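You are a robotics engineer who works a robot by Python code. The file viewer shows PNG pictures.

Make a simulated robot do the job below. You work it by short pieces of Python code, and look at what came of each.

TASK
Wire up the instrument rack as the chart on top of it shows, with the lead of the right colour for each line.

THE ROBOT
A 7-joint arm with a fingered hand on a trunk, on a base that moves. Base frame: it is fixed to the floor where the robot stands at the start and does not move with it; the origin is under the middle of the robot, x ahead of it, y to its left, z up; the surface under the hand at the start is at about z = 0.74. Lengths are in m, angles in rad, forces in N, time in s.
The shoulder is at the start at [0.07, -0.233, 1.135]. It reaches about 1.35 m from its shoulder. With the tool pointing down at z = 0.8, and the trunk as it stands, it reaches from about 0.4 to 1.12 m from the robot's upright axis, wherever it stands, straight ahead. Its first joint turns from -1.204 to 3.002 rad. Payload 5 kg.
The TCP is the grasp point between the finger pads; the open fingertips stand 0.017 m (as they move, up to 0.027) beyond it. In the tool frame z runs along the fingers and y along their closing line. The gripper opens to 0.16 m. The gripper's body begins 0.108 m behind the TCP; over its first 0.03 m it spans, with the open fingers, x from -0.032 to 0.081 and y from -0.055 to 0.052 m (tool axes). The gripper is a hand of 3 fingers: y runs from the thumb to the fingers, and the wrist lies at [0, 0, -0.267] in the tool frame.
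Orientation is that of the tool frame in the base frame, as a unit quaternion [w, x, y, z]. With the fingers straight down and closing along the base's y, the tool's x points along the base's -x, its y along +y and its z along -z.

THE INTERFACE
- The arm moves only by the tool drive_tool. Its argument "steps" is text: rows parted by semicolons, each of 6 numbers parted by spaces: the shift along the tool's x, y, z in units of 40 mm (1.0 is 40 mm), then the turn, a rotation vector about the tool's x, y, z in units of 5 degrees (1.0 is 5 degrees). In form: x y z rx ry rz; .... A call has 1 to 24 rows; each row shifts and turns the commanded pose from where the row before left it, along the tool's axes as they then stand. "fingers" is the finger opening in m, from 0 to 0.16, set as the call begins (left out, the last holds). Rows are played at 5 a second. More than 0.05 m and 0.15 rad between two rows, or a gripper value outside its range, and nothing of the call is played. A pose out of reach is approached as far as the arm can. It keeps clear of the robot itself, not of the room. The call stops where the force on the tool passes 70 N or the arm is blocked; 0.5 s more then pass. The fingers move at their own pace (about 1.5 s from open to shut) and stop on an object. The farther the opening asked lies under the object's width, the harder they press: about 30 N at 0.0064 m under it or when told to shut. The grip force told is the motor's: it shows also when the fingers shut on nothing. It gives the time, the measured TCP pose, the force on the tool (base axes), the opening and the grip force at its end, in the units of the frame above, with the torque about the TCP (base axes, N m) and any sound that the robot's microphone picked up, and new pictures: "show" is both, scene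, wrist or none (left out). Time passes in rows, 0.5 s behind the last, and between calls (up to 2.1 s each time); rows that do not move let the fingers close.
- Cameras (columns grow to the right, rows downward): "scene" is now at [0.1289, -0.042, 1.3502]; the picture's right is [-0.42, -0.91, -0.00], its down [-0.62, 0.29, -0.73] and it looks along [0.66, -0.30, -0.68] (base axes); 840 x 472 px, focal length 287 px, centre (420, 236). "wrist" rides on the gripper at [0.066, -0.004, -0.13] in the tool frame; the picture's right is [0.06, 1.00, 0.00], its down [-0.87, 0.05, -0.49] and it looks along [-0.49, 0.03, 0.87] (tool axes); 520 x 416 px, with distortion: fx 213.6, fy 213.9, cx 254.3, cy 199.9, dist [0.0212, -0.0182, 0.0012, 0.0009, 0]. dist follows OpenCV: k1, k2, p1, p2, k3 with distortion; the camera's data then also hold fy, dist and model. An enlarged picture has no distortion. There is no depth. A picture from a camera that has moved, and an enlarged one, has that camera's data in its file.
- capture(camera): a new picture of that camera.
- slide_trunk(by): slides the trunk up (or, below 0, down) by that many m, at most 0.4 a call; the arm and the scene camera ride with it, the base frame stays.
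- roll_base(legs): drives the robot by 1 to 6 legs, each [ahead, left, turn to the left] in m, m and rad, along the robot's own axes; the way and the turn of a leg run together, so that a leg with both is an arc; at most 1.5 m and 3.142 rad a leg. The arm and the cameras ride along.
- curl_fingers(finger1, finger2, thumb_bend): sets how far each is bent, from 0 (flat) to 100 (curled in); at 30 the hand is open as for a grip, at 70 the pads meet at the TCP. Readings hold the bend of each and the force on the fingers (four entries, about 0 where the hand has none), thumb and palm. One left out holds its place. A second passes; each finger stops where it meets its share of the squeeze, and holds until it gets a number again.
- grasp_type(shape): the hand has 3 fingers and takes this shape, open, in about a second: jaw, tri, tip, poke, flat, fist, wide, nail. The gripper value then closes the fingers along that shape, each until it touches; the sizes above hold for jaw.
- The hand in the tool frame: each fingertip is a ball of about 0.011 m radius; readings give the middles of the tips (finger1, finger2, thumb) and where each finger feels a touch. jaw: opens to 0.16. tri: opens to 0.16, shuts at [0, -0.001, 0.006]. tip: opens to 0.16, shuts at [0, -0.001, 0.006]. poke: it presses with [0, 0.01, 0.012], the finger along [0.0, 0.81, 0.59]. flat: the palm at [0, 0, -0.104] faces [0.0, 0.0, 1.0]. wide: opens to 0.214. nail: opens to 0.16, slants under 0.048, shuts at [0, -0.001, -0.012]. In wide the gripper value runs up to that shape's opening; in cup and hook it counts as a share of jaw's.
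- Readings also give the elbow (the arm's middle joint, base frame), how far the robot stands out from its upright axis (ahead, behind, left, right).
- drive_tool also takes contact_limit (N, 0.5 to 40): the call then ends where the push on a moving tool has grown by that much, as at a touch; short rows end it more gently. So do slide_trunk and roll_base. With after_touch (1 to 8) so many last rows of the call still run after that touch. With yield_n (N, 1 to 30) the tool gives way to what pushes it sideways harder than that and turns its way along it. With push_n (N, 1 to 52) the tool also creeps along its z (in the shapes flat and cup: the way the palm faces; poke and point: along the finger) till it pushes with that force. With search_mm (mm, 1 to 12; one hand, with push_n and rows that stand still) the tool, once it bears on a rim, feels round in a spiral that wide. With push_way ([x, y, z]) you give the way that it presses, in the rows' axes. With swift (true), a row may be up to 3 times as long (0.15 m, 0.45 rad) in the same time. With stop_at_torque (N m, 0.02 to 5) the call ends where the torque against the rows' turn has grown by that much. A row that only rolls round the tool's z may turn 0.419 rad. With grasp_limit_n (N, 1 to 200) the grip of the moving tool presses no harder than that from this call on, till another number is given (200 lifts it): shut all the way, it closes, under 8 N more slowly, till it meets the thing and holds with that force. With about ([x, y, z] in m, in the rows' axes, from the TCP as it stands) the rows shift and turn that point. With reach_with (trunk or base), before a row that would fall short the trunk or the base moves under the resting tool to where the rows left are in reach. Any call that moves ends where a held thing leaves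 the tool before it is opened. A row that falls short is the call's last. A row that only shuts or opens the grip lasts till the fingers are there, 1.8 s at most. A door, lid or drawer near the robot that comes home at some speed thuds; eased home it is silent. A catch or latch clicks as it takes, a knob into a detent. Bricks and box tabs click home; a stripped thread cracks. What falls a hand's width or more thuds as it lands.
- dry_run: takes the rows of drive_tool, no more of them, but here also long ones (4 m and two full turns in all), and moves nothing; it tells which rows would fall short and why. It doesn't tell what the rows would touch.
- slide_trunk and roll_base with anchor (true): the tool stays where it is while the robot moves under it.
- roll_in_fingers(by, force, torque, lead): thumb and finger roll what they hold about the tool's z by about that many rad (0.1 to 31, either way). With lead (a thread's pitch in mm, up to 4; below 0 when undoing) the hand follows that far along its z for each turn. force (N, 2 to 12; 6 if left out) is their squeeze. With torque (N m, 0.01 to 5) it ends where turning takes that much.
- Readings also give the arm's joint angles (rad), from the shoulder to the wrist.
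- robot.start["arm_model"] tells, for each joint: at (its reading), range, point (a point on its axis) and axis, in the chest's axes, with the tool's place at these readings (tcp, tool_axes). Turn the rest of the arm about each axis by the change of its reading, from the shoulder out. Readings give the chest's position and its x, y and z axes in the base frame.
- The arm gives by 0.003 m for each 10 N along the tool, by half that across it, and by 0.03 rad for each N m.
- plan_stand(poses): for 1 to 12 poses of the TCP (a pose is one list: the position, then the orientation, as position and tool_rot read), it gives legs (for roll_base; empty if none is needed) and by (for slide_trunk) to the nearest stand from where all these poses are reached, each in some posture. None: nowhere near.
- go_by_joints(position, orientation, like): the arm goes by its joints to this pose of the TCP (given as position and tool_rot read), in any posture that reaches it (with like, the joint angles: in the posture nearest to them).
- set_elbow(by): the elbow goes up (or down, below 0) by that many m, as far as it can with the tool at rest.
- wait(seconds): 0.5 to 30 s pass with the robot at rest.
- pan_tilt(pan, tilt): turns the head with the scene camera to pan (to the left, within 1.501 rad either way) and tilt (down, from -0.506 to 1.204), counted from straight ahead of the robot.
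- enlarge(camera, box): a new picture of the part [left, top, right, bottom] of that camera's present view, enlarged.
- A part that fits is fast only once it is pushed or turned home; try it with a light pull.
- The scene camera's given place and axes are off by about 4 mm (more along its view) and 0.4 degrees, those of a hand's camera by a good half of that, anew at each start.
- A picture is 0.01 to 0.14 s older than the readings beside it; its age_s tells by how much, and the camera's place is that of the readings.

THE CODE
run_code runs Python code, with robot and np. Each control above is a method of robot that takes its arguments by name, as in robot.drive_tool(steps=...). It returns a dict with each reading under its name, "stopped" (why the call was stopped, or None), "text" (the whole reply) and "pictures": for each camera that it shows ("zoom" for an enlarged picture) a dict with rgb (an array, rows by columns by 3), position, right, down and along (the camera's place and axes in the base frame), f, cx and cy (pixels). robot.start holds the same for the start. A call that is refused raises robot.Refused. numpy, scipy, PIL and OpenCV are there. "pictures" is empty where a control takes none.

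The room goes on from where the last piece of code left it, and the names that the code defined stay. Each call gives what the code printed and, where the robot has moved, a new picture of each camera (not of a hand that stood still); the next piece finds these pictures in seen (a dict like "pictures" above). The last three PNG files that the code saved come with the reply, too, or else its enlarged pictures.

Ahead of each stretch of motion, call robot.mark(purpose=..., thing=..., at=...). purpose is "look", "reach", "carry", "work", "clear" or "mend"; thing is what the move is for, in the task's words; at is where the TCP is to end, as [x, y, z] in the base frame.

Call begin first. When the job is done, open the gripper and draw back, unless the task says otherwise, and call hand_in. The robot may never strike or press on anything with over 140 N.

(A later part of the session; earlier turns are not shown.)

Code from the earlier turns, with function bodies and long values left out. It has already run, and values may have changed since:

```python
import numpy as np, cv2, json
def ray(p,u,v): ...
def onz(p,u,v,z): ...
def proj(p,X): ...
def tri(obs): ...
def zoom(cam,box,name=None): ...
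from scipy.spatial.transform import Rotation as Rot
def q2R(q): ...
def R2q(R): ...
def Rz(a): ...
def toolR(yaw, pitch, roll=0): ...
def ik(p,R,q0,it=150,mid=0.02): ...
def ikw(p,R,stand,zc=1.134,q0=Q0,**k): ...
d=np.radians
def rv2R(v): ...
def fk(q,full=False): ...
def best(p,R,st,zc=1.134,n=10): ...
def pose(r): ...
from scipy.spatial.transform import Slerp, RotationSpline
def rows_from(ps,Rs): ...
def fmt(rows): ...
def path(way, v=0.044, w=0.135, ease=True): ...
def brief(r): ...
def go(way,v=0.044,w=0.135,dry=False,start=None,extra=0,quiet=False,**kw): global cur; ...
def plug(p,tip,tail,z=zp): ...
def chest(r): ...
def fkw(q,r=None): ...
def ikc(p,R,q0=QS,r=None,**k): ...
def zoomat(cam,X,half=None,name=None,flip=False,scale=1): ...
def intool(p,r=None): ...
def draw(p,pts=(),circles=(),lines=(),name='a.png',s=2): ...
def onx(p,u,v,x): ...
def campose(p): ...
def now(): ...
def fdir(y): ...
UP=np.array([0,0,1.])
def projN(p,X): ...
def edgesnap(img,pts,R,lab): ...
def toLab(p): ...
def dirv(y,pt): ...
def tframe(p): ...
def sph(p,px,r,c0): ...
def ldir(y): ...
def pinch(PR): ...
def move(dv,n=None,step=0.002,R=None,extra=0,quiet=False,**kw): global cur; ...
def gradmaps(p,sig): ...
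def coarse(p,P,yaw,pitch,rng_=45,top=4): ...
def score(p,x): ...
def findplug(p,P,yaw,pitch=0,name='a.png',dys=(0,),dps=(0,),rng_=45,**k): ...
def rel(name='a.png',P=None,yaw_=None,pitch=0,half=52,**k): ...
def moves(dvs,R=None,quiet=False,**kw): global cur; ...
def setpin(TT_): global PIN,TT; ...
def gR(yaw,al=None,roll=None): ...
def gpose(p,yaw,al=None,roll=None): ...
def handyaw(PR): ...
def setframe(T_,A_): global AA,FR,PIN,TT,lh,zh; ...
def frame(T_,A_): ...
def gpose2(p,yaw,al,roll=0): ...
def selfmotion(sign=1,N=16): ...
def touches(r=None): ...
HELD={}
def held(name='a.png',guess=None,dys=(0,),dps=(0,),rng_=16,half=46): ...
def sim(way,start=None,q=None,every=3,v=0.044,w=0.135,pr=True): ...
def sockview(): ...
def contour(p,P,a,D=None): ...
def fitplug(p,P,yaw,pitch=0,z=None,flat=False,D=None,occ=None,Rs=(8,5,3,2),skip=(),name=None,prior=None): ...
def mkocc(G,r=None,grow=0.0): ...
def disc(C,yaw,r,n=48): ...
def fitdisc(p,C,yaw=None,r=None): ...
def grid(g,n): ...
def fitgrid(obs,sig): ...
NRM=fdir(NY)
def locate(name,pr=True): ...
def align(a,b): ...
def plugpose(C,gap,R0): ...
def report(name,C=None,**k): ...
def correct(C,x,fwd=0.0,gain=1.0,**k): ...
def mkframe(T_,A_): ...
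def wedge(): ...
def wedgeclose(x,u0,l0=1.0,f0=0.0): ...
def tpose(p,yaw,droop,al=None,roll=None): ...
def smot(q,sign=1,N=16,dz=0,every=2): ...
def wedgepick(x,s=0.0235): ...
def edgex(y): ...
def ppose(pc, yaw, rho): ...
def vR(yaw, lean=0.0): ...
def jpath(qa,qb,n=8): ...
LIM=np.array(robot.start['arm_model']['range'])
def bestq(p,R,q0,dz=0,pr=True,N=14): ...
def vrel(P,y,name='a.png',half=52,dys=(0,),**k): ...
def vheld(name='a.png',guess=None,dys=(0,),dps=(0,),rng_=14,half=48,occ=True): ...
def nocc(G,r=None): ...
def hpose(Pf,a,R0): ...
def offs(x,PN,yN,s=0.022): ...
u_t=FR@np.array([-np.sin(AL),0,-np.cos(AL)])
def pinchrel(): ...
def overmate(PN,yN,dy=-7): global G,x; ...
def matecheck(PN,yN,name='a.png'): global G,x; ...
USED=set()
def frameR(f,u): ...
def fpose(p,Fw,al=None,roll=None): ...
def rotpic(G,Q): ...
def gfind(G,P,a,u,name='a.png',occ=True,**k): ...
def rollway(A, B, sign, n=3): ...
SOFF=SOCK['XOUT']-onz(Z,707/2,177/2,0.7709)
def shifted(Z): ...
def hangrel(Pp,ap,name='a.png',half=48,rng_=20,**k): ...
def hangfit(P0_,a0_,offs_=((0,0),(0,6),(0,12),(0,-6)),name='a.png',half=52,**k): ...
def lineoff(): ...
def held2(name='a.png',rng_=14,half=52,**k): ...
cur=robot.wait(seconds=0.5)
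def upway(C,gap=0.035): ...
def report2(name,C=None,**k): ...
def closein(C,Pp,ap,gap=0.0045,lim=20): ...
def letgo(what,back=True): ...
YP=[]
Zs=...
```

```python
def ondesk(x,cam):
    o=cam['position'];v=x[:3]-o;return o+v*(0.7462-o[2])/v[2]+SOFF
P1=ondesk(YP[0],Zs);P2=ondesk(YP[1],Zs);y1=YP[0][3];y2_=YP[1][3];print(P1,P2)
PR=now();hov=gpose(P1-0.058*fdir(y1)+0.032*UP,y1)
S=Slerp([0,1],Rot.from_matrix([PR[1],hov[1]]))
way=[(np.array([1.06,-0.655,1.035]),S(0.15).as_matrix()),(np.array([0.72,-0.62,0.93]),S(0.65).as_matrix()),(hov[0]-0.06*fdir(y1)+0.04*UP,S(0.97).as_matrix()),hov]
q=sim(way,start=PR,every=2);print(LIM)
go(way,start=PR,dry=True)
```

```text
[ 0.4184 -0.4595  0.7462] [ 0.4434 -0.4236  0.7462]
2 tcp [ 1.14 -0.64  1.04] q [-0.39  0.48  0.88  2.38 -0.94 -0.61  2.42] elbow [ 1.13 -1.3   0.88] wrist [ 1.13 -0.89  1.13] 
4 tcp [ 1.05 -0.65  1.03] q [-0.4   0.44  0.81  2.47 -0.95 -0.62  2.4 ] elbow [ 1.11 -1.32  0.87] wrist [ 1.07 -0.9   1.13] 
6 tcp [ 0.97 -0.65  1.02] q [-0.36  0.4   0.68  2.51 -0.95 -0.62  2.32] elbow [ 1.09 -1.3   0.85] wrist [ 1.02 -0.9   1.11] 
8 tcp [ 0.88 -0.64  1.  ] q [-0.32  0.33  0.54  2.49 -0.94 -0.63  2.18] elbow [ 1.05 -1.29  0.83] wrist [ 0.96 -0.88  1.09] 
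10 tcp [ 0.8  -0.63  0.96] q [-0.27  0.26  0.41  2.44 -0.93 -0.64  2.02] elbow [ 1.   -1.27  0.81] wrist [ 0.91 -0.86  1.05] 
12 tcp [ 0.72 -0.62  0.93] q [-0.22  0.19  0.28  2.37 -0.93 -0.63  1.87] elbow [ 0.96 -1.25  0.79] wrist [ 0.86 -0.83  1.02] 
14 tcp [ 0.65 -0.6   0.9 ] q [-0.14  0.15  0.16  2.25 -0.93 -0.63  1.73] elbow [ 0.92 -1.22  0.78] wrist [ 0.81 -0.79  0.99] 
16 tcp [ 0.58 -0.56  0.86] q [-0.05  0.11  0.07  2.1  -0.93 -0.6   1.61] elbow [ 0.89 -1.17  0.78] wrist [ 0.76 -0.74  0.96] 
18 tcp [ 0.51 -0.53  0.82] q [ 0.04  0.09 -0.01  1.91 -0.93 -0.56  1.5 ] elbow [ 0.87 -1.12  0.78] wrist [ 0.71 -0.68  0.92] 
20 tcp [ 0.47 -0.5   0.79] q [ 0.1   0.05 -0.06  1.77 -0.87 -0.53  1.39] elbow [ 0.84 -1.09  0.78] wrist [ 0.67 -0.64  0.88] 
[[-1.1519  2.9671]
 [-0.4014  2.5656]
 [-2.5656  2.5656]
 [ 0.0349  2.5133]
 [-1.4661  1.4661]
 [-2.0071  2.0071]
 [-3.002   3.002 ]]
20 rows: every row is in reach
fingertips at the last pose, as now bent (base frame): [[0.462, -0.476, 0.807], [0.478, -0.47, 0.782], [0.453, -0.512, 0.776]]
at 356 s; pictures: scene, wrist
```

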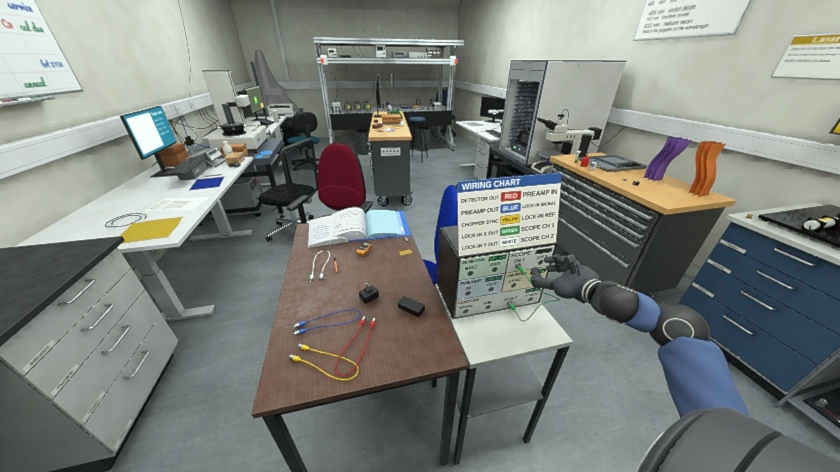

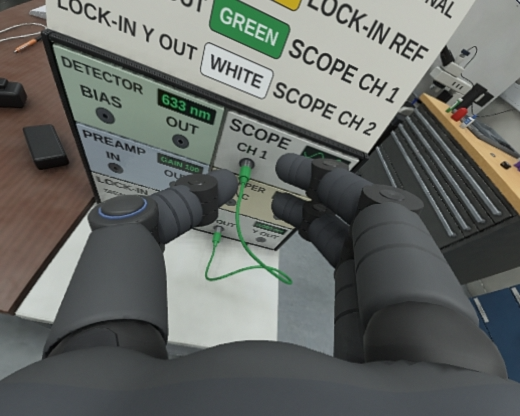

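```python
Wz=zoom('wrist',[170,150,330,310],'a.png');Sz=zoom('scene',[490,250,580,330],'b.png')
def cmask(p,col):
    h=cv2.cvtColor(p['rgb'],cv2.COLOR_RGB2HSV).astype(int);H,S_,V=h[...,0],h[...,1],h[...,2]
    return {'green':(H>55)&(H<80)&(S_>110)&(V>50),'yellow':(H>18)&(H<32)&(S_>150)&(V>90),'blue':(H>100)&(H<118)&(S_>130)&(V>70),'red':((H<6)|(H>172))&(S_>150)&(V>70)}[col]
def carve(pics,col,lo,hi,st=0.002,dil=3):
    g=np.stack(np.meshgrid(*[np.arange(lo[i],hi[i],st) for i in range(3)],indexing='ij'),-1).reshape(-1,3)
    for p in pics:
        m=cv2.dilate(cmask(p,col).astype(np.uint8),np.ones((dil,dil),np.uint8))>0
        uv=np.round(proj(p,g)).astype(int) if False else np.round(projN(p,g)).astype(int)
        ok=(uv[:,0]>=0)&(uv[:,1]>=0)&(uv[:,0]<m.shape[1])&(uv[:,1]<m.shape[0]);g=g[ok];uv=uv[ok];g=g[m[uv[:,1],uv[:,0]]]
    return g
g=carve([Wz,shifted(Sz)],'green',(1.15,-0.72,0.74),(1.42,-0.50,0.97))
for z in np.arange(0.74,0.97,0.01):
    k=g[(g[:,2]>=z)&(g[:,2]<z+0.01)]
    if len(k):print('%.2f'%z,len(k),k.min(0)[:2],k.max(0)[:2])
```

```text
0.74 68 [ 1.3   -0.528] [ 1.312 -0.518]
0.75 133 [ 1.21  -0.556] [ 1.31  -0.502]
0.76 508 [ 1.204 -0.572] [ 1.306 -0.502]
0.77 566 [ 1.202 -0.582] [ 1.302 -0.502]
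0.78 402 [ 1.2   -0.588] [ 1.3   -0.502]
0.79 320 [ 1.202 -0.594] [ 1.298 -0.506]
0.80 309 [ 1.202 -0.598] [ 1.294 -0.548]
0.81 350 [ 1.202 -0.6  ] [ 1.294 -0.554]
0.82 383 [ 1.202 -0.604] [ 1.292 -0.56 ]
0.83 513 [ 1.202 -0.606] [ 1.316 -0.502]
0.84 694 [ 1.202 -0.61 ] [ 1.318 -0.502]
0.85 564 [ 1.202 -0.614] [ 1.318 -0.51 ]
0.86 377 [ 1.202 -0.616] [ 1.316 -0.518]
0.87 284 [ 1.202 -0.62 ] [ 1.312 -0.536]
0.88 219 [ 1.202 -0.622] [ 1.306 -0.538]
0.89 224 [ 1.21 -0.62] [ 1.296 -0.546]
0.90 235 [ 1.218 -0.618] [ 1.284 -0.554]
0.91 233 [ 1.196 -0.616] [ 1.27  -0.564]
0.92 267 [ 1.188 -0.616] [ 1.252 -0.574]
0.93 214 [ 1.186 -0.624] [ 1.24  -0.502]
0.94 501 [ 1.186 -0.63 ] [ 1.228 -0.502]
0.95 567 [ 1.184 -0.638] [ 1.218 -0.502]
0.96 311 [ 1.184 -0.646] [ 1.212 -0.502]
at 356 s; pictures: a.png, b.png
```

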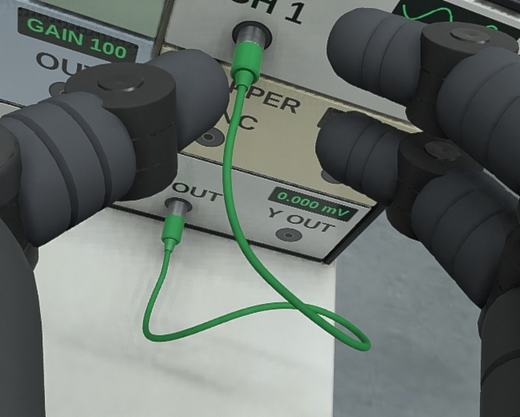

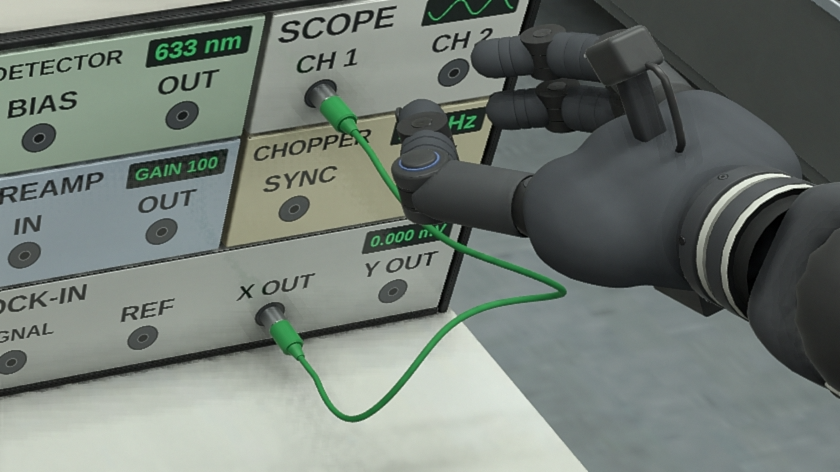

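```python
PR=now()
way=[(np.array([1.06,-0.625,1.045]),S(0.15).as_matrix()),(np.array([0.72,-0.59,0.93]),S(0.65).as_matrix()),(hov[0]-0.06*fdir(y1)+0.04*UP,S(0.97).as_matrix()),hov]
robot.mark(purpose='reach',thing='yellow lead, first plug',at=list(hov[0]))
go(way,start=PR,fingers=0.013,extra=1)
def meas(P,y,name='a.png',**k):
    return rel(name=name,P=P,yaw_=y,flat=True,occ=mkocc(zoomat('wrist',P,half=52)),**k)
x,G=meas(P1,y1)
xN,GN=meas(P2,y2_,name='b.png')
```

```text
t 361.6 stop None p [ 0.4668 -0.4972  0.7907] F [0.2, 0.1, 0.2] T [0.0, 0.0, 0.01] w 0.0134 ff 0.0
  q [0.103, 0.096, -0.108, 1.785, -0.827, -0.515, 1.429] tips [[0.0151, 0.0172, 0.0065], [-0.0143, 0.0175, 0.006], [0.0001, -0.0187, 0.0049]] bend [67.0, 67.0, 66.0] fforce [0.1, 0.1, 0.0, 0.1, 0.0, 0.0]
   ["joints allow a turn about the tool's z of: [1.222, -5.061]"]
  err [ 0.0005 -0.0002  0.0041] [0.01 0.21 0.02]
plug front [ 0.4154 -0.465   0.7457] yaw,pitch [145.3   0. ] fit (1.36, 0.06, 44) | pinch rel front f,l,u mm [-56.7  -6.7  35. ] hand yaw 145.4
plug front [ 0.4525 -0.428   0.7415] yaw,pitch [137.9   0. ] fit (1.11, 0.39, 51) | pinch rel front f,l,u mm [-52.6  38.4  39.2] hand yaw 145.4
at 362 s; pictures: scene, wrist, a.png, b.png
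```

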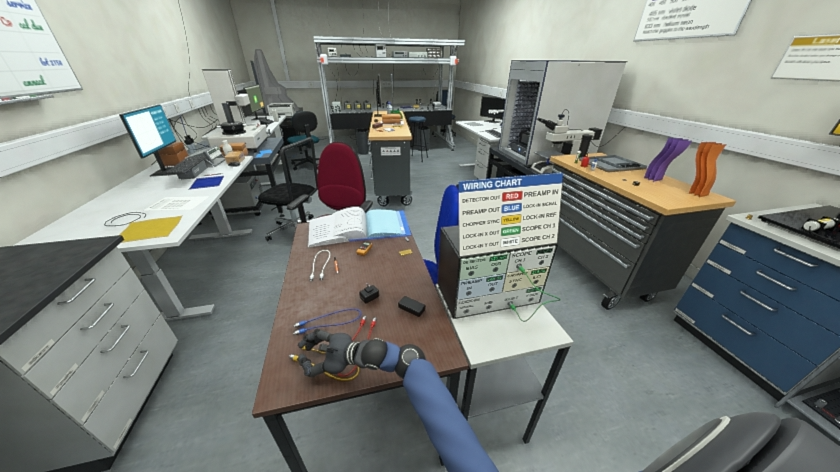

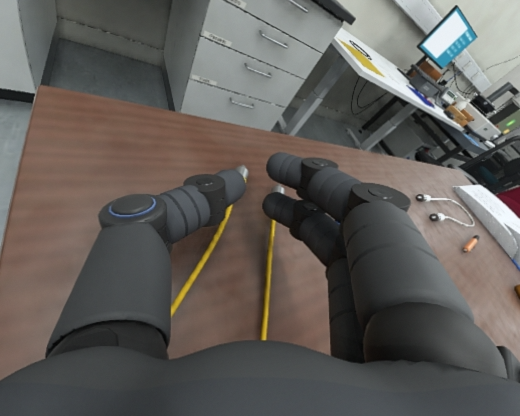

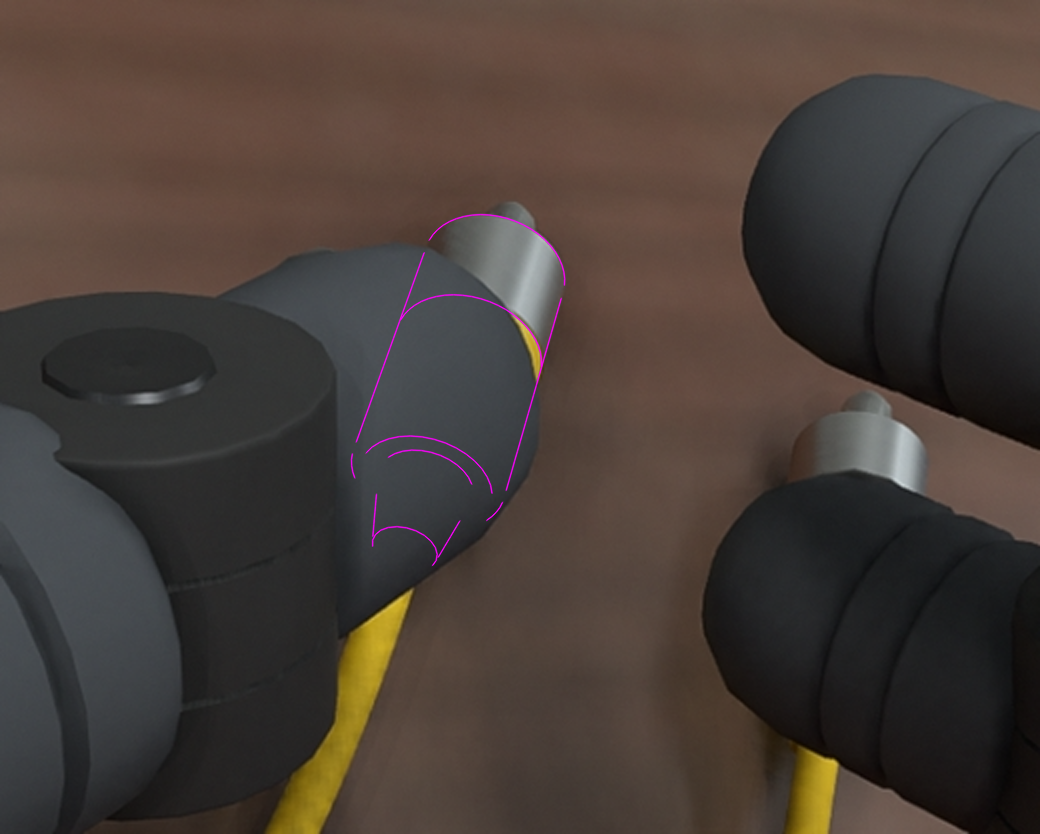

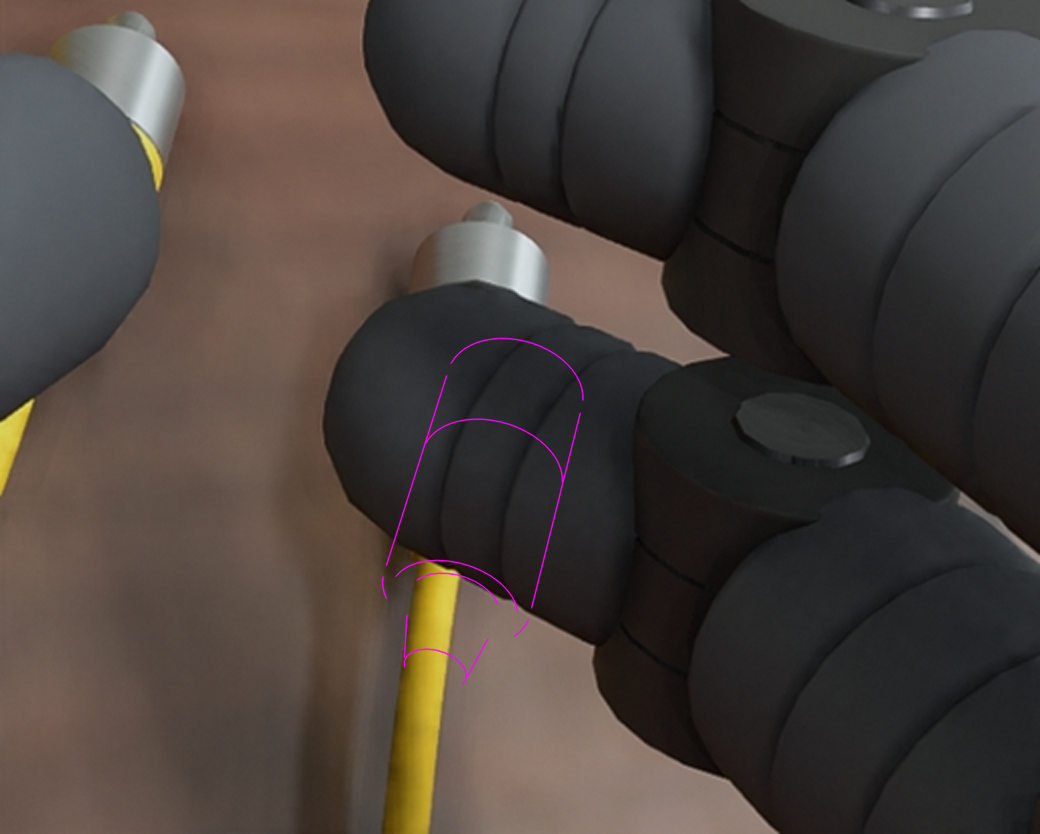

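```python
PN=x[:3]+(P2-P1);yN=y2_
xN,m,kk,_=fitplug(GN,PN,yN,0,z=x[2],flat=True,occ=mkocc(GN),Rs=(6,4,3,2),prior=lambda y:[(y[3]-y2_)/0.01],name='b.png')
print(PN,xN,np.degrees(xN[3]),m,kk)
```

```text
[ 0.4403 -0.4291  0.7457] [ 0.4403 -0.4292  0.7457  2.5372 -0.    ] 145.37084069633949 0.03 39
at 362 s; pictures: b.png
```

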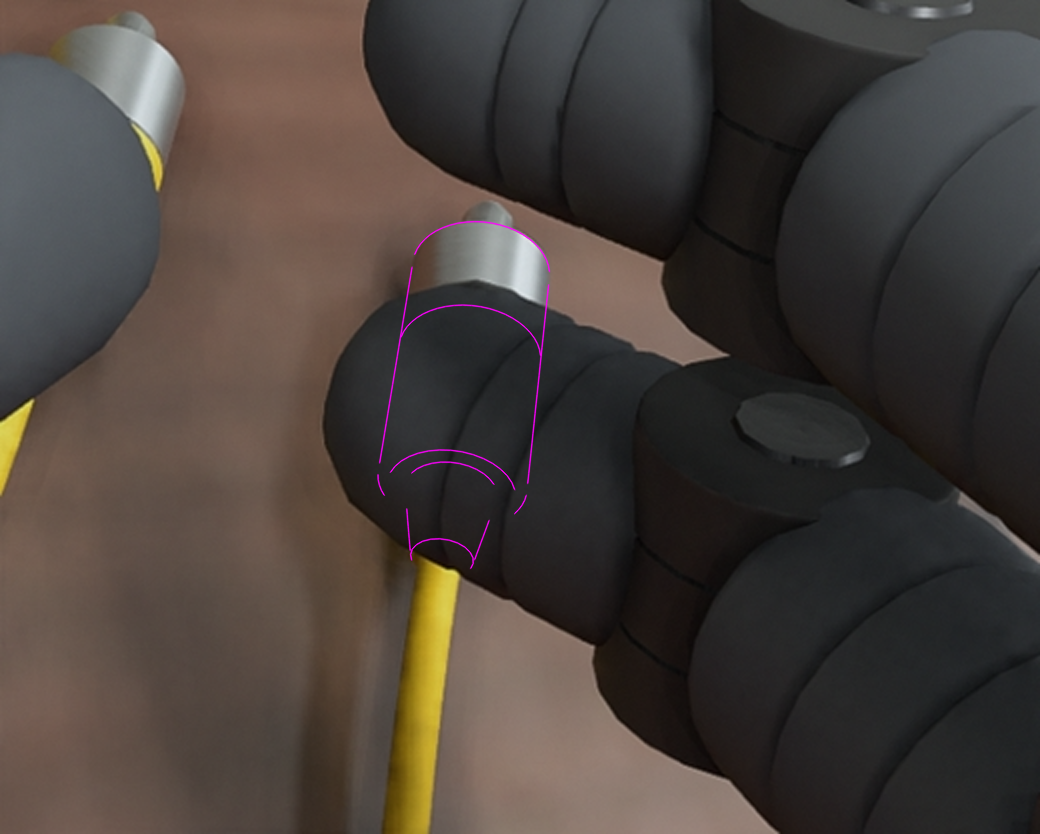

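```python
PN=xN[:3].copy();yN=xN[3]
robot.mark(purpose='reach',thing='yellow lead, first plug',at=list(gpose(x[:3]-0.0235*fdir(x[3])+UP*0.005,x[3])[0]))
x,G=wedgepick(x)
```

```text
plug front [ 0.4161 -0.465   0.7474] yaw,pitch [145.2  -0. ] fit (4.31, 0.01, 142) | pinch rel front f,l,u mm [-22.3   0.4   6.6] hand yaw 145.5
off
at 363 s; pictures: scene, wrist, a.png
```

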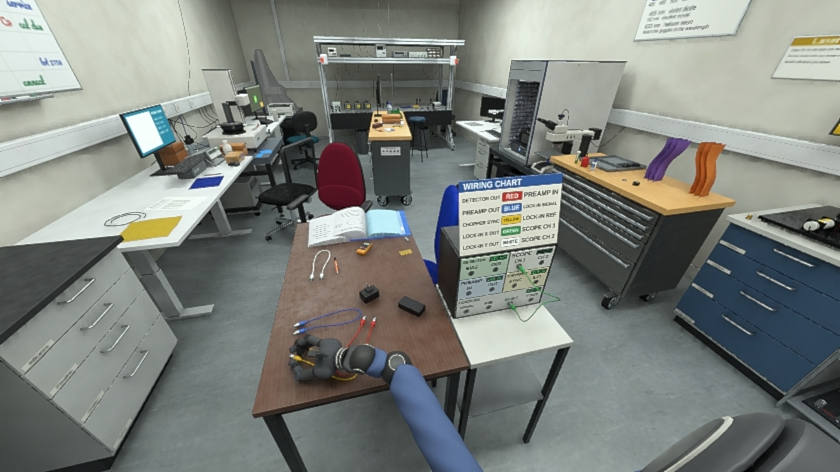

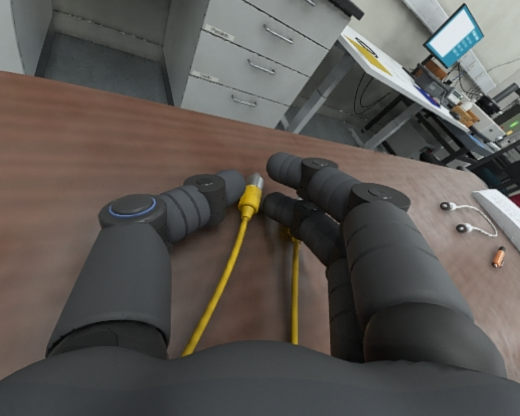

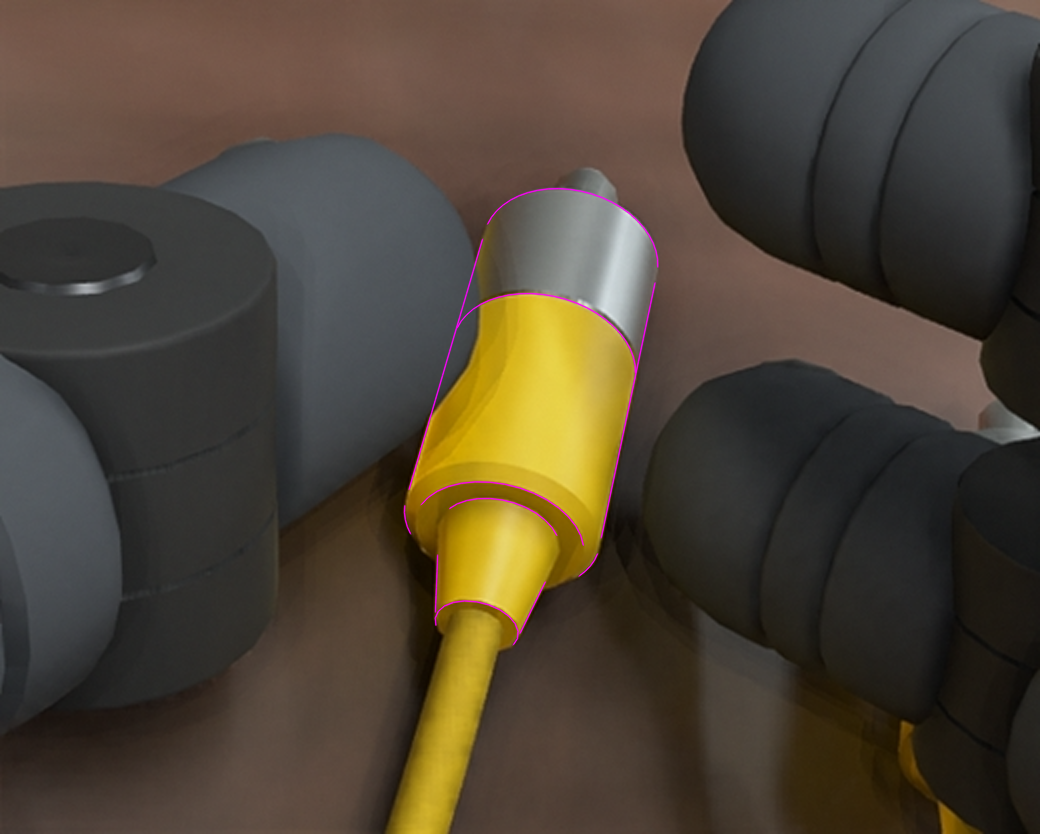

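```python
brief(cur)
move(-UP*0.004,step=0.001,contact_limit=3,quiet=True);print(cur['stopped'],cur['contact_force'],touches())
x,G=meas(x[:3],x[3])
```

```text
t 362.8 stop None p [ 0.4356 -0.4826  0.7621] F [0.8, 0.5, -0.4] T [0.01, 0.0, -0.02] w 0.0134 ff 0.1
  q [0.124, 0.056, -0.138, 1.696, -0.763, -0.506, 1.335] tips [[0.0151, 0.0172, 0.0065], [-0.0143, 0.0175, 0.006], [0.0001, -0.0187, 0.0046]] bend [67.0, 67.0, 66.0] fforce [0.0, 0.0, 0.0, 0.0, 0.1, 0.0]
   ["joints allow a turn about the tool's z of: [0.873, -5.585]"]
stopped in row 3: the force on the tool changed by as much as was asked; the commanded pose now lies on the row's line, as far along as the tool got [-0.2, -0.8, 2.6] [None, None, [-0.0067, -0.0265, 0.013]]
plug front [ 0.4158 -0.4652  0.7458] yaw,pitch [145.3  -0. ] fit (4.31, 0.03, 144) | pinch rel front f,l,u mm [-22.8   0.4   6.1] hand yaw 145.4
at 364 s; pictures: scene, wrist, a.png
```

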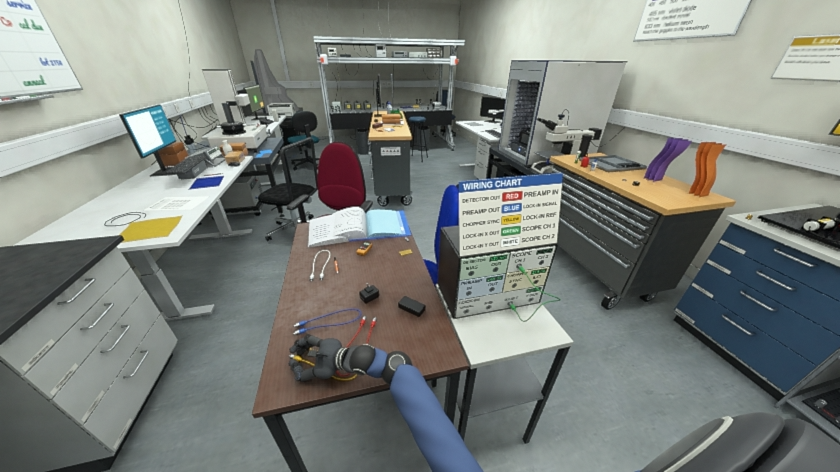

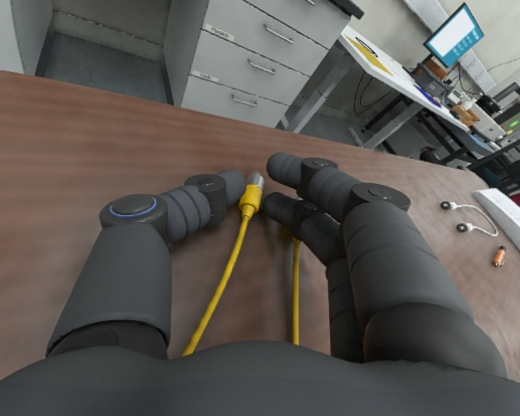

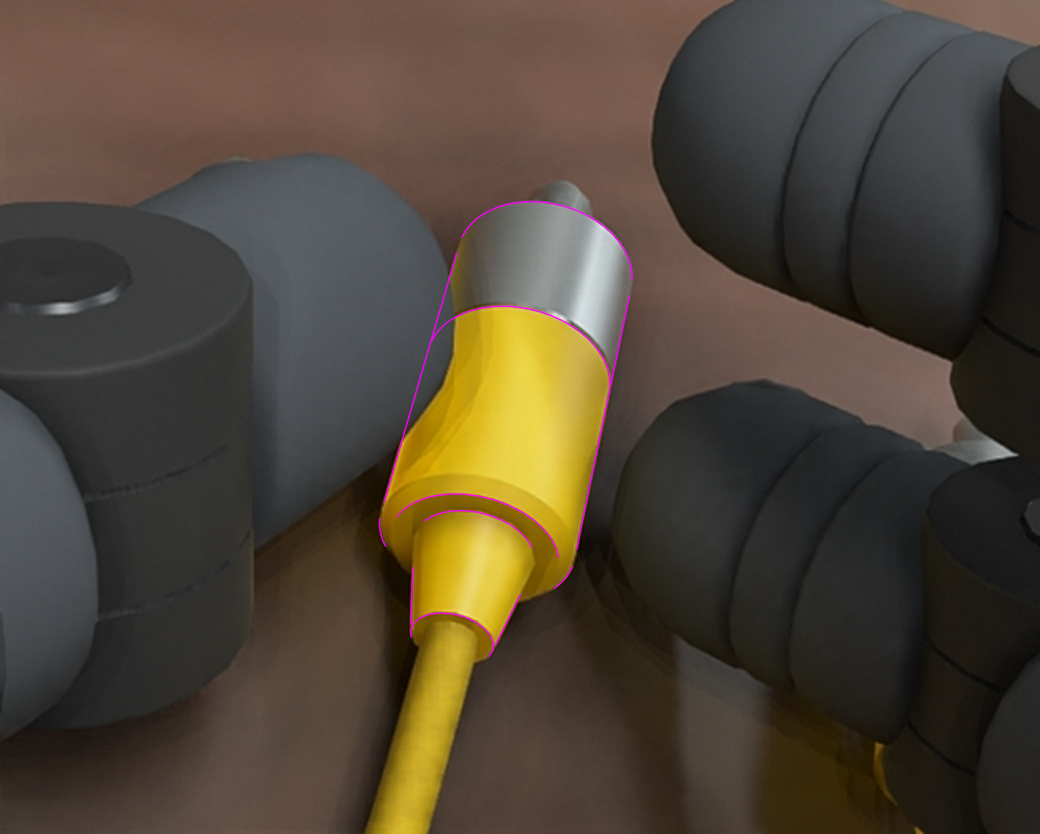

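```python
moves([-UP*.0012,-UP*.001,0*UP,0*UP,0*UP],fingers=0,grasp_limit_n=2)
x,G=rel(P=x[:3],yaw_=x[3],occ=mkocc(G))
HELD.clear();x,G=held(name=None);pinchrel()
```

```text
t 365.0 stop None p [ 0.4346 -0.4833  0.7618] F [0.0, -0.1, 0.7] T [0.01, -0.03, -0.01] w 0.0021 ff 2.5
  q [0.122, 0.056, -0.138, 1.696, -0.761, -0.504, 1.332] tips [[0.015, 0.0081, 0.0067], [-0.015, 0.0145, 0.0065], [0.0001, -0.0128, 0.0052]] bend [71.0, 68.0, 70.0] fforce [0.1, 2.6, 0.0, 0.0, 2.5, 0.0]
   ['mean force: [0.0, -0.55, 1.3]', 'touch: [-, [-0.0126, 0.0056, 0.007], [-0.0076, -0.007, 0.0076]]', "joints allow a turn about the tool's z of: [0.873, -5.585]"]
plug front [ 0.4163 -0.4631  0.7466] yaw,pitch [145.7  -0.2] fit (3.26, 0.18, 108) | pinch rel front f,l,u mm [-23.3   1.6   4.8] hand yaw 145.4
held: P [-0.0049  0.0029  0.0293] a [0.3322 0.1452 0.932 ] alpha 68.9 side 0.3 | world [ 0.4162 -0.4629  0.7464] [145.7  -0.1] (3.26, 0.05, 109) chord 13.6 grip at s=22.8 off-axis [-0.8 -1.1  2.1]
plug above thumb-finger2 line by -5.4 mm; s of tips [13.7 23.  23.1] dist [27.3 15.2 17.9]
at 365 s; pictures: scene, wrist, a.png
```

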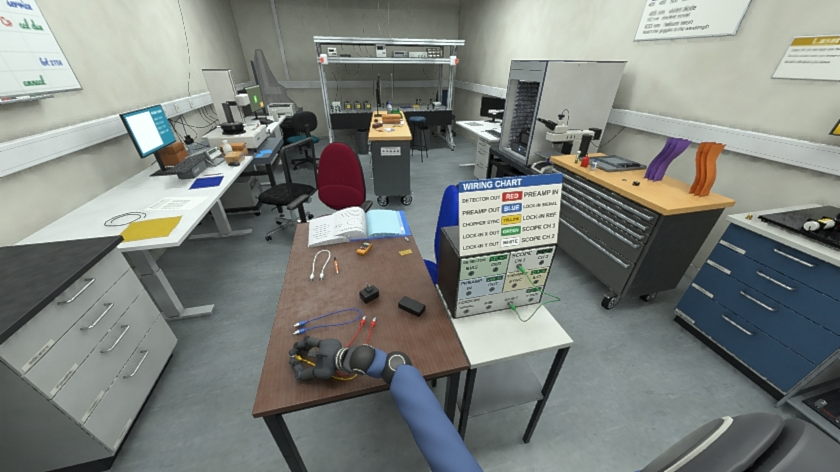

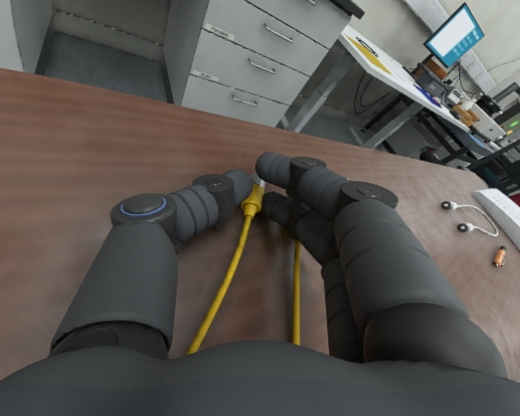

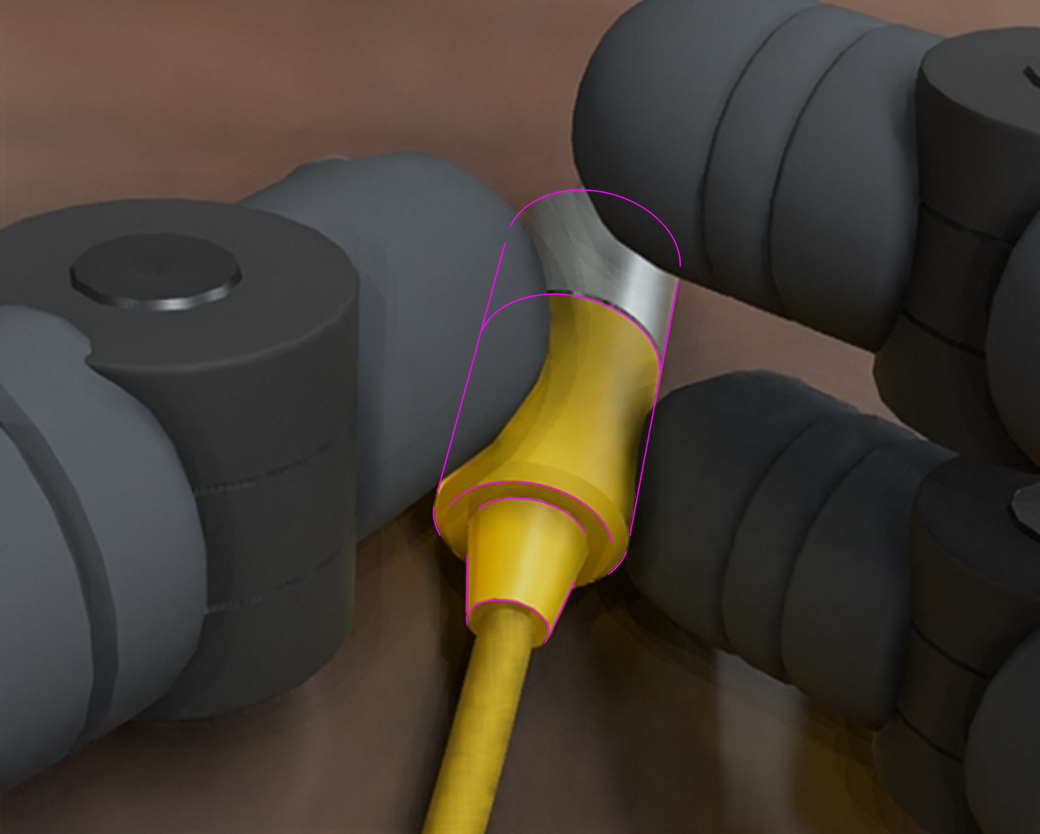

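```python
robot.mark(purpose='carry',thing='yellow plug, onto its mate to seat it in the pinch',at=list(gpose(PN-0.02*fdir(yN)+UP*0.024,yN)[0]))
G2=overmate(PN,yN)
```

```text
held: P [-0.0056  0.0018  0.0297] a [0.3497 0.13   0.9278] alpha 68.4 side 1.6 | world [ 0.4152 -0.4646  0.7627] [146.9   0.5] (2.86, 0.13, 98) chord 12.4 grip at s=22.7 off-axis [-0.7 -1.1  4.1]
plug above thumb-finger2 line by -6.5 mm; s of tips [16.1 22.8 22.9] dist [29.  14.3 17.5]
t 367.3 stop None p [ 0.4572 -0.4445  0.7787] F [-0.3, 0.5, -0.5] T [-0.01, 0.02, -0.02] w 0.0008 ff 5.4
  q [0.126, 0.023, -0.122, 1.719, -0.627, -0.585, 1.312] tips [[0.0147, 0.0068, 0.004], [-0.0148, 0.013, 0.007], [-0.0004, -0.012, 0.005]] bend [71.0, 68.0, 70.0] fforce [0.0, 3.9, 0.0, 0.0, 3.9, 0.1]
   ['touch: [-, [-0.0136, 0.0048, 0.0067], [-0.0065, -0.0056, 0.0064]]', "joints allow a turn about the tool's z of: [0.524, -5.585]"]
  err [ 0.0018  0.0018 -0.0005] [-0.05  0.14 -0.22]
held: P [-0.0057  0.0019  0.0299] a [0.3534 0.132  0.9261] alpha 68.2 side 1.6 | world [ 0.4403 -0.4232  0.7647] [138.3   0.4] (2.89, 0.17, 97) chord 12.6 grip at s=23.5 off-axis [-0.6 -0.8  4.3]
plug above thumb-finger2 line by -6.7 mm; s of tips [16.2 23.  23.1] dist [29.2 14.3 17.6]
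held pinch point rel. mate model f,l,u [-19.5  -2.1  18.9]
at 367 s; pictures: scene, wrist, a.png
```

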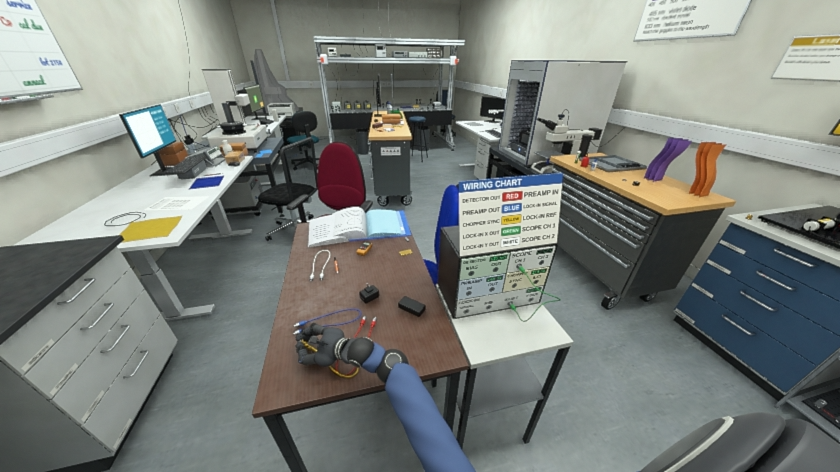

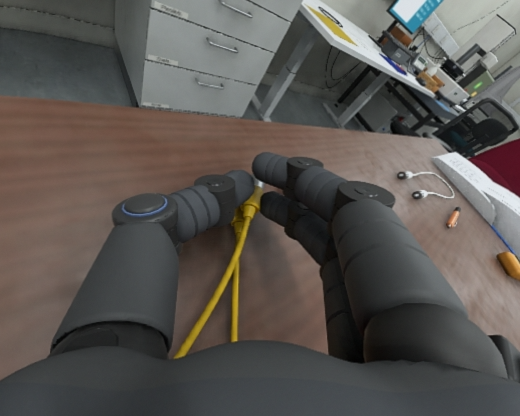

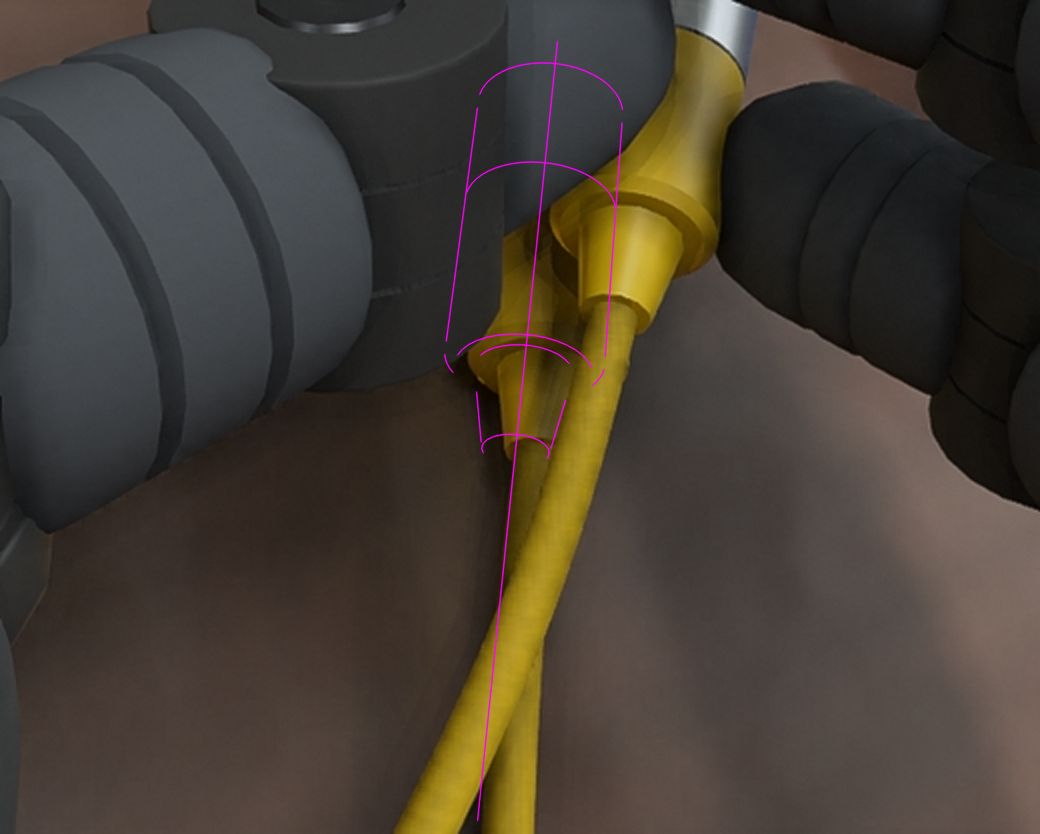

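```python
def matefit(PN,yN,dl=0.0,name='a.png'):
    G2=zoomat('wrist',PN-0.035*fdir(yN),half=50);o0=mkocc(G2);P0,R0=campose(G2)
    Ph=P0+R0@HELD['P'];ah=R0@HELD['a'];o=G2['position']
    def occ(c,pts):
        m=o0(c,pts);dd=c-o;dd/=np.linalg.norm(dd,axis=1)[:,None]
        for s_,rad in [(s_,0.0078) for s_ in np.arange(0.003,0.029,0.003)]+[(0.031,0.006),(0.034,0.0048),(0.037,0.004)]+[(s_,0.003) for s_ in np.arange(0.039,0.07,0.002)]:
            w=Ph-ah*s_-o;m|=(w@w-(dd@w)**2<rad**2)
        return m
    best_=None
    for l_ in (dl,dl-0.001,dl+0.001):
        xN,m,kk,_=fitplug(G2,PN+ldir(yN)*l_,yN,0,z=PN[2],flat=True,occ=occ,Rs=(8,5,3,2),prior=lambda y:[(y[3]-yN)/0.01])
        if best_ is None or kk>best_[2]:best_=(xN,m,kk)
    xN,m,kk=best_
    draw(G2,lines=[cc for n,cc in contour(G2,xN[:3],fdir(xN[3]))],name=name)
    print('mate shift',((xN[:3]-PN)@np.array([fdir(yN),ldir(yN),UP]).T*1e3).round(1),m,kk,'held rel mate',offs(x,xN[:3],xN[3],0.023));return xN
xN=matefit(PN,yN,-0.002)
```

```text
mate shift [ 0.3 -2.3  0. ] 0.13 40 held rel mate [-19.8   0.2  18.9]
at 367 s; pictures: a.png
```

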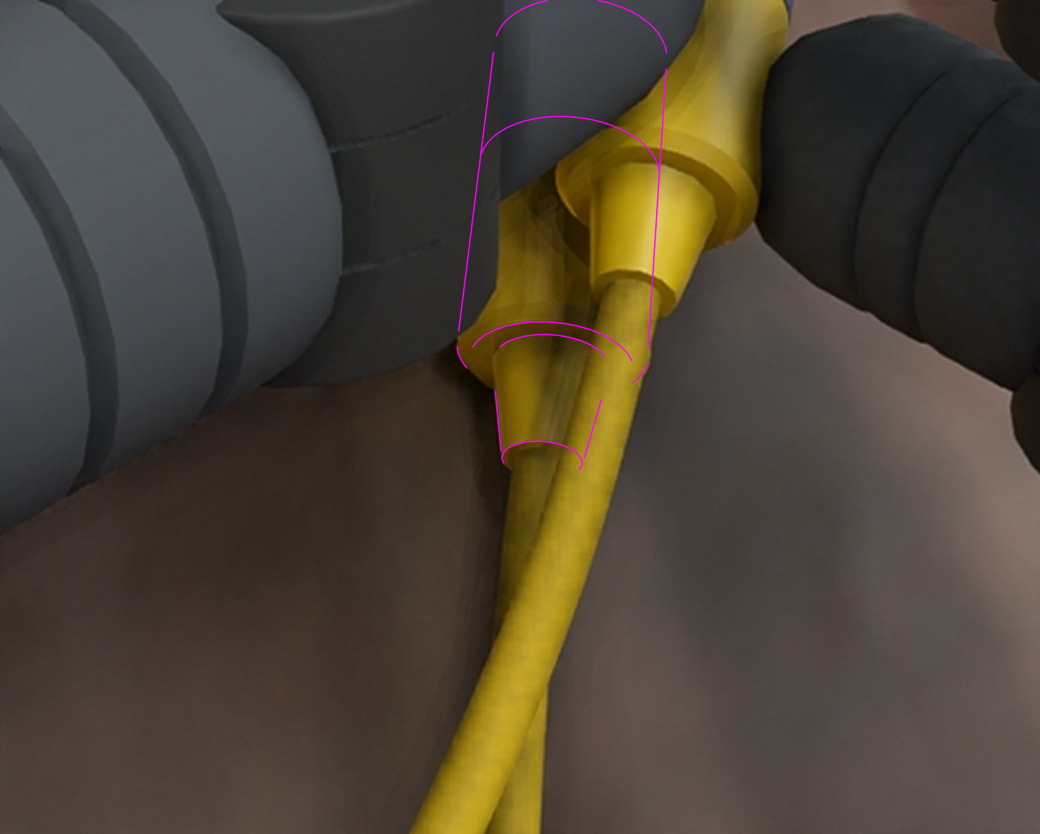

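```python
PN=xN[:3].copy()
robot.mark(purpose='work',thing='seat the yellow plug between the fingertips',at=list(np.array(cur['position'])-UP*0.0105))
moves([-UP*0.0026,-UP*0.0018,0*UP],quiet=True);print(cur['contact_force'],touches())
x,G=held(name=None);pinchrel();xN=matefit(PN,yN,0,name='b.png')
```

```text
[-1.1, -0.5, 3.8] [None, [-0.0129, 0.0046, 0.0076], [-0.0072, -0.0051, 0.0066]]
held: P [-0.0053  0.002   0.0295] a [0.3461 0.1243 0.9299] alpha 68.8 side 1.7 | world [ 0.4408 -0.4251  0.7598] [138.4  -0.2] (2.88, 0.1, 98) chord 11.3 grip at s=22.8 off-axis [-0.6 -0.6  3.3]
plug above thumb-finger2 line by -5.8 mm; s of tips [16.3 22.9 22.9] dist [28.5 14.3 17.3]
mate shift [-1.2  0.8 -0. ] 0.05 43 held rel mate [-20.1   0.6  14.2]
at 368 s; pictures: scene, wrist, b.png
```

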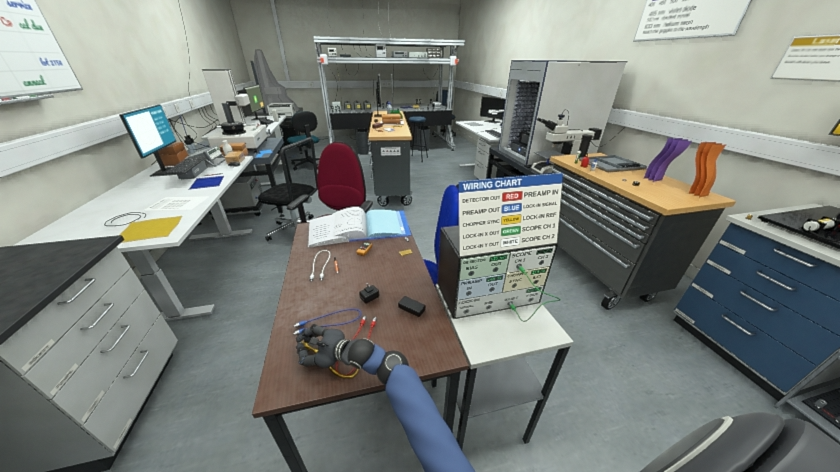

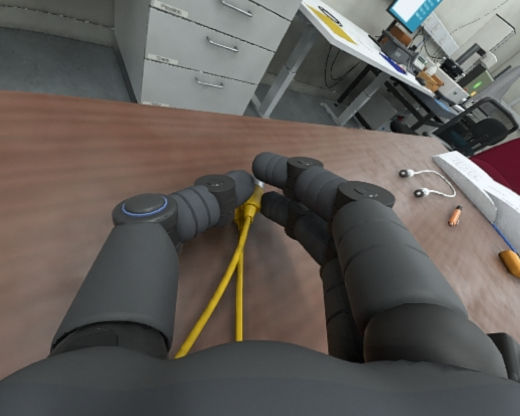

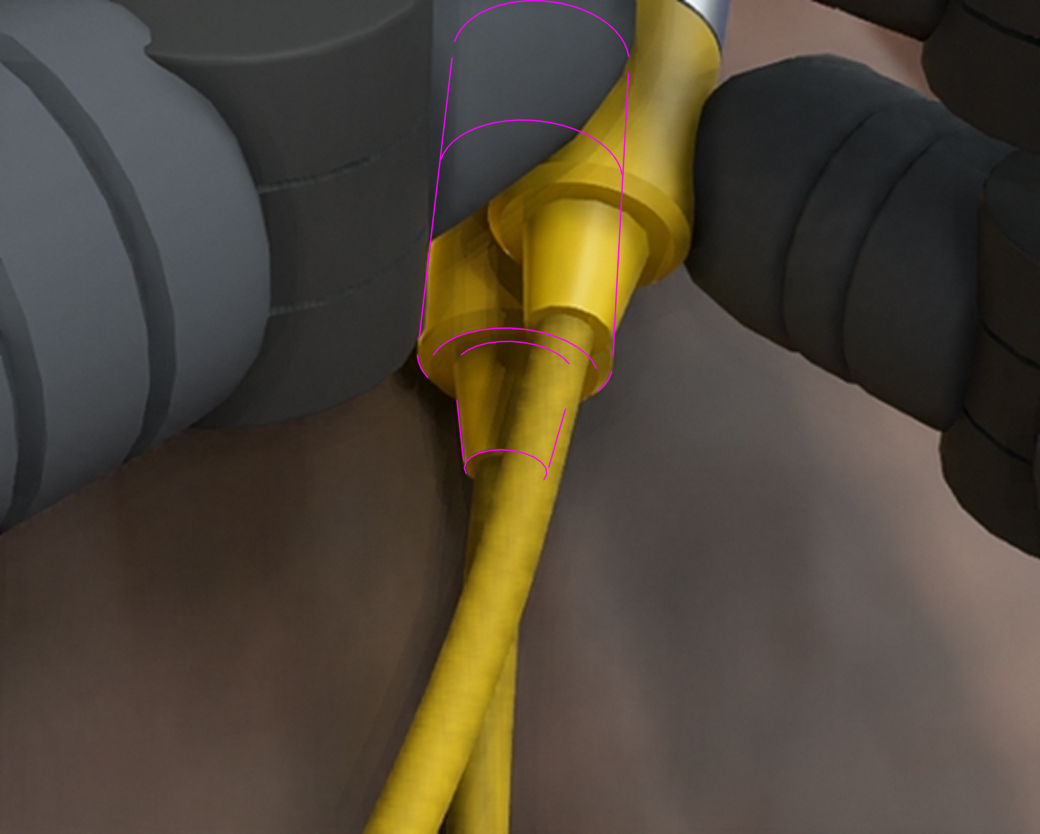

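```python
moves([-UP*0.0006,-UP*0.0023,-UP*0.002,0*UP],fingers=0.0075)
x,G=held(guess=(HELD['P']+u_t*0.0055,HELD['a']),dys=(-14,-7,0),rng_=24,half=56);pinchrel()
```

```text
t 369.4 stop None p [ 0.4565 -0.4449  0.7699] F [-0.1, 0.4, 0.0] T [0.01, -0.04, 0.0] w 0.0068 ff 0.1
  q [0.12, 0.023, -0.124, 1.709, -0.618, -0.571, 1.3] tips [[0.0146, 0.0097, 0.0049], [-0.0151, 0.0161, 0.0064], [0.0001, -0.0149, 0.005]] bend [70.0, 67.0, 68.0] fforce [0.0, 0.3, 0.0, 0.1, 0.5, 0.0]
   ['touch: [-, [-0.0109, 0.0081, 0.0084], [-0.0057, -0.0062, 0.0051]]', "joints allow a turn about the tool's z of: [0.524, -5.585]"]
held: P [-0.0021  0.0056  0.0287] a [0.3367 0.1723 0.9257] alpha 67.8 side -0.9 | world [ 0.4419 -0.4236  0.7596] [135.7   0.4] (3.78, 0.13, 117) chord 15.6 grip at s=23.2 off-axis [-0.9 -0.9  1.3]
plug above thumb-finger2 line by -2.2 mm; s of tips [15.7 23.2 24.7] dist [24.8 15.5 19.3]
at 369 s; pictures: scene, wrist, a.png
```

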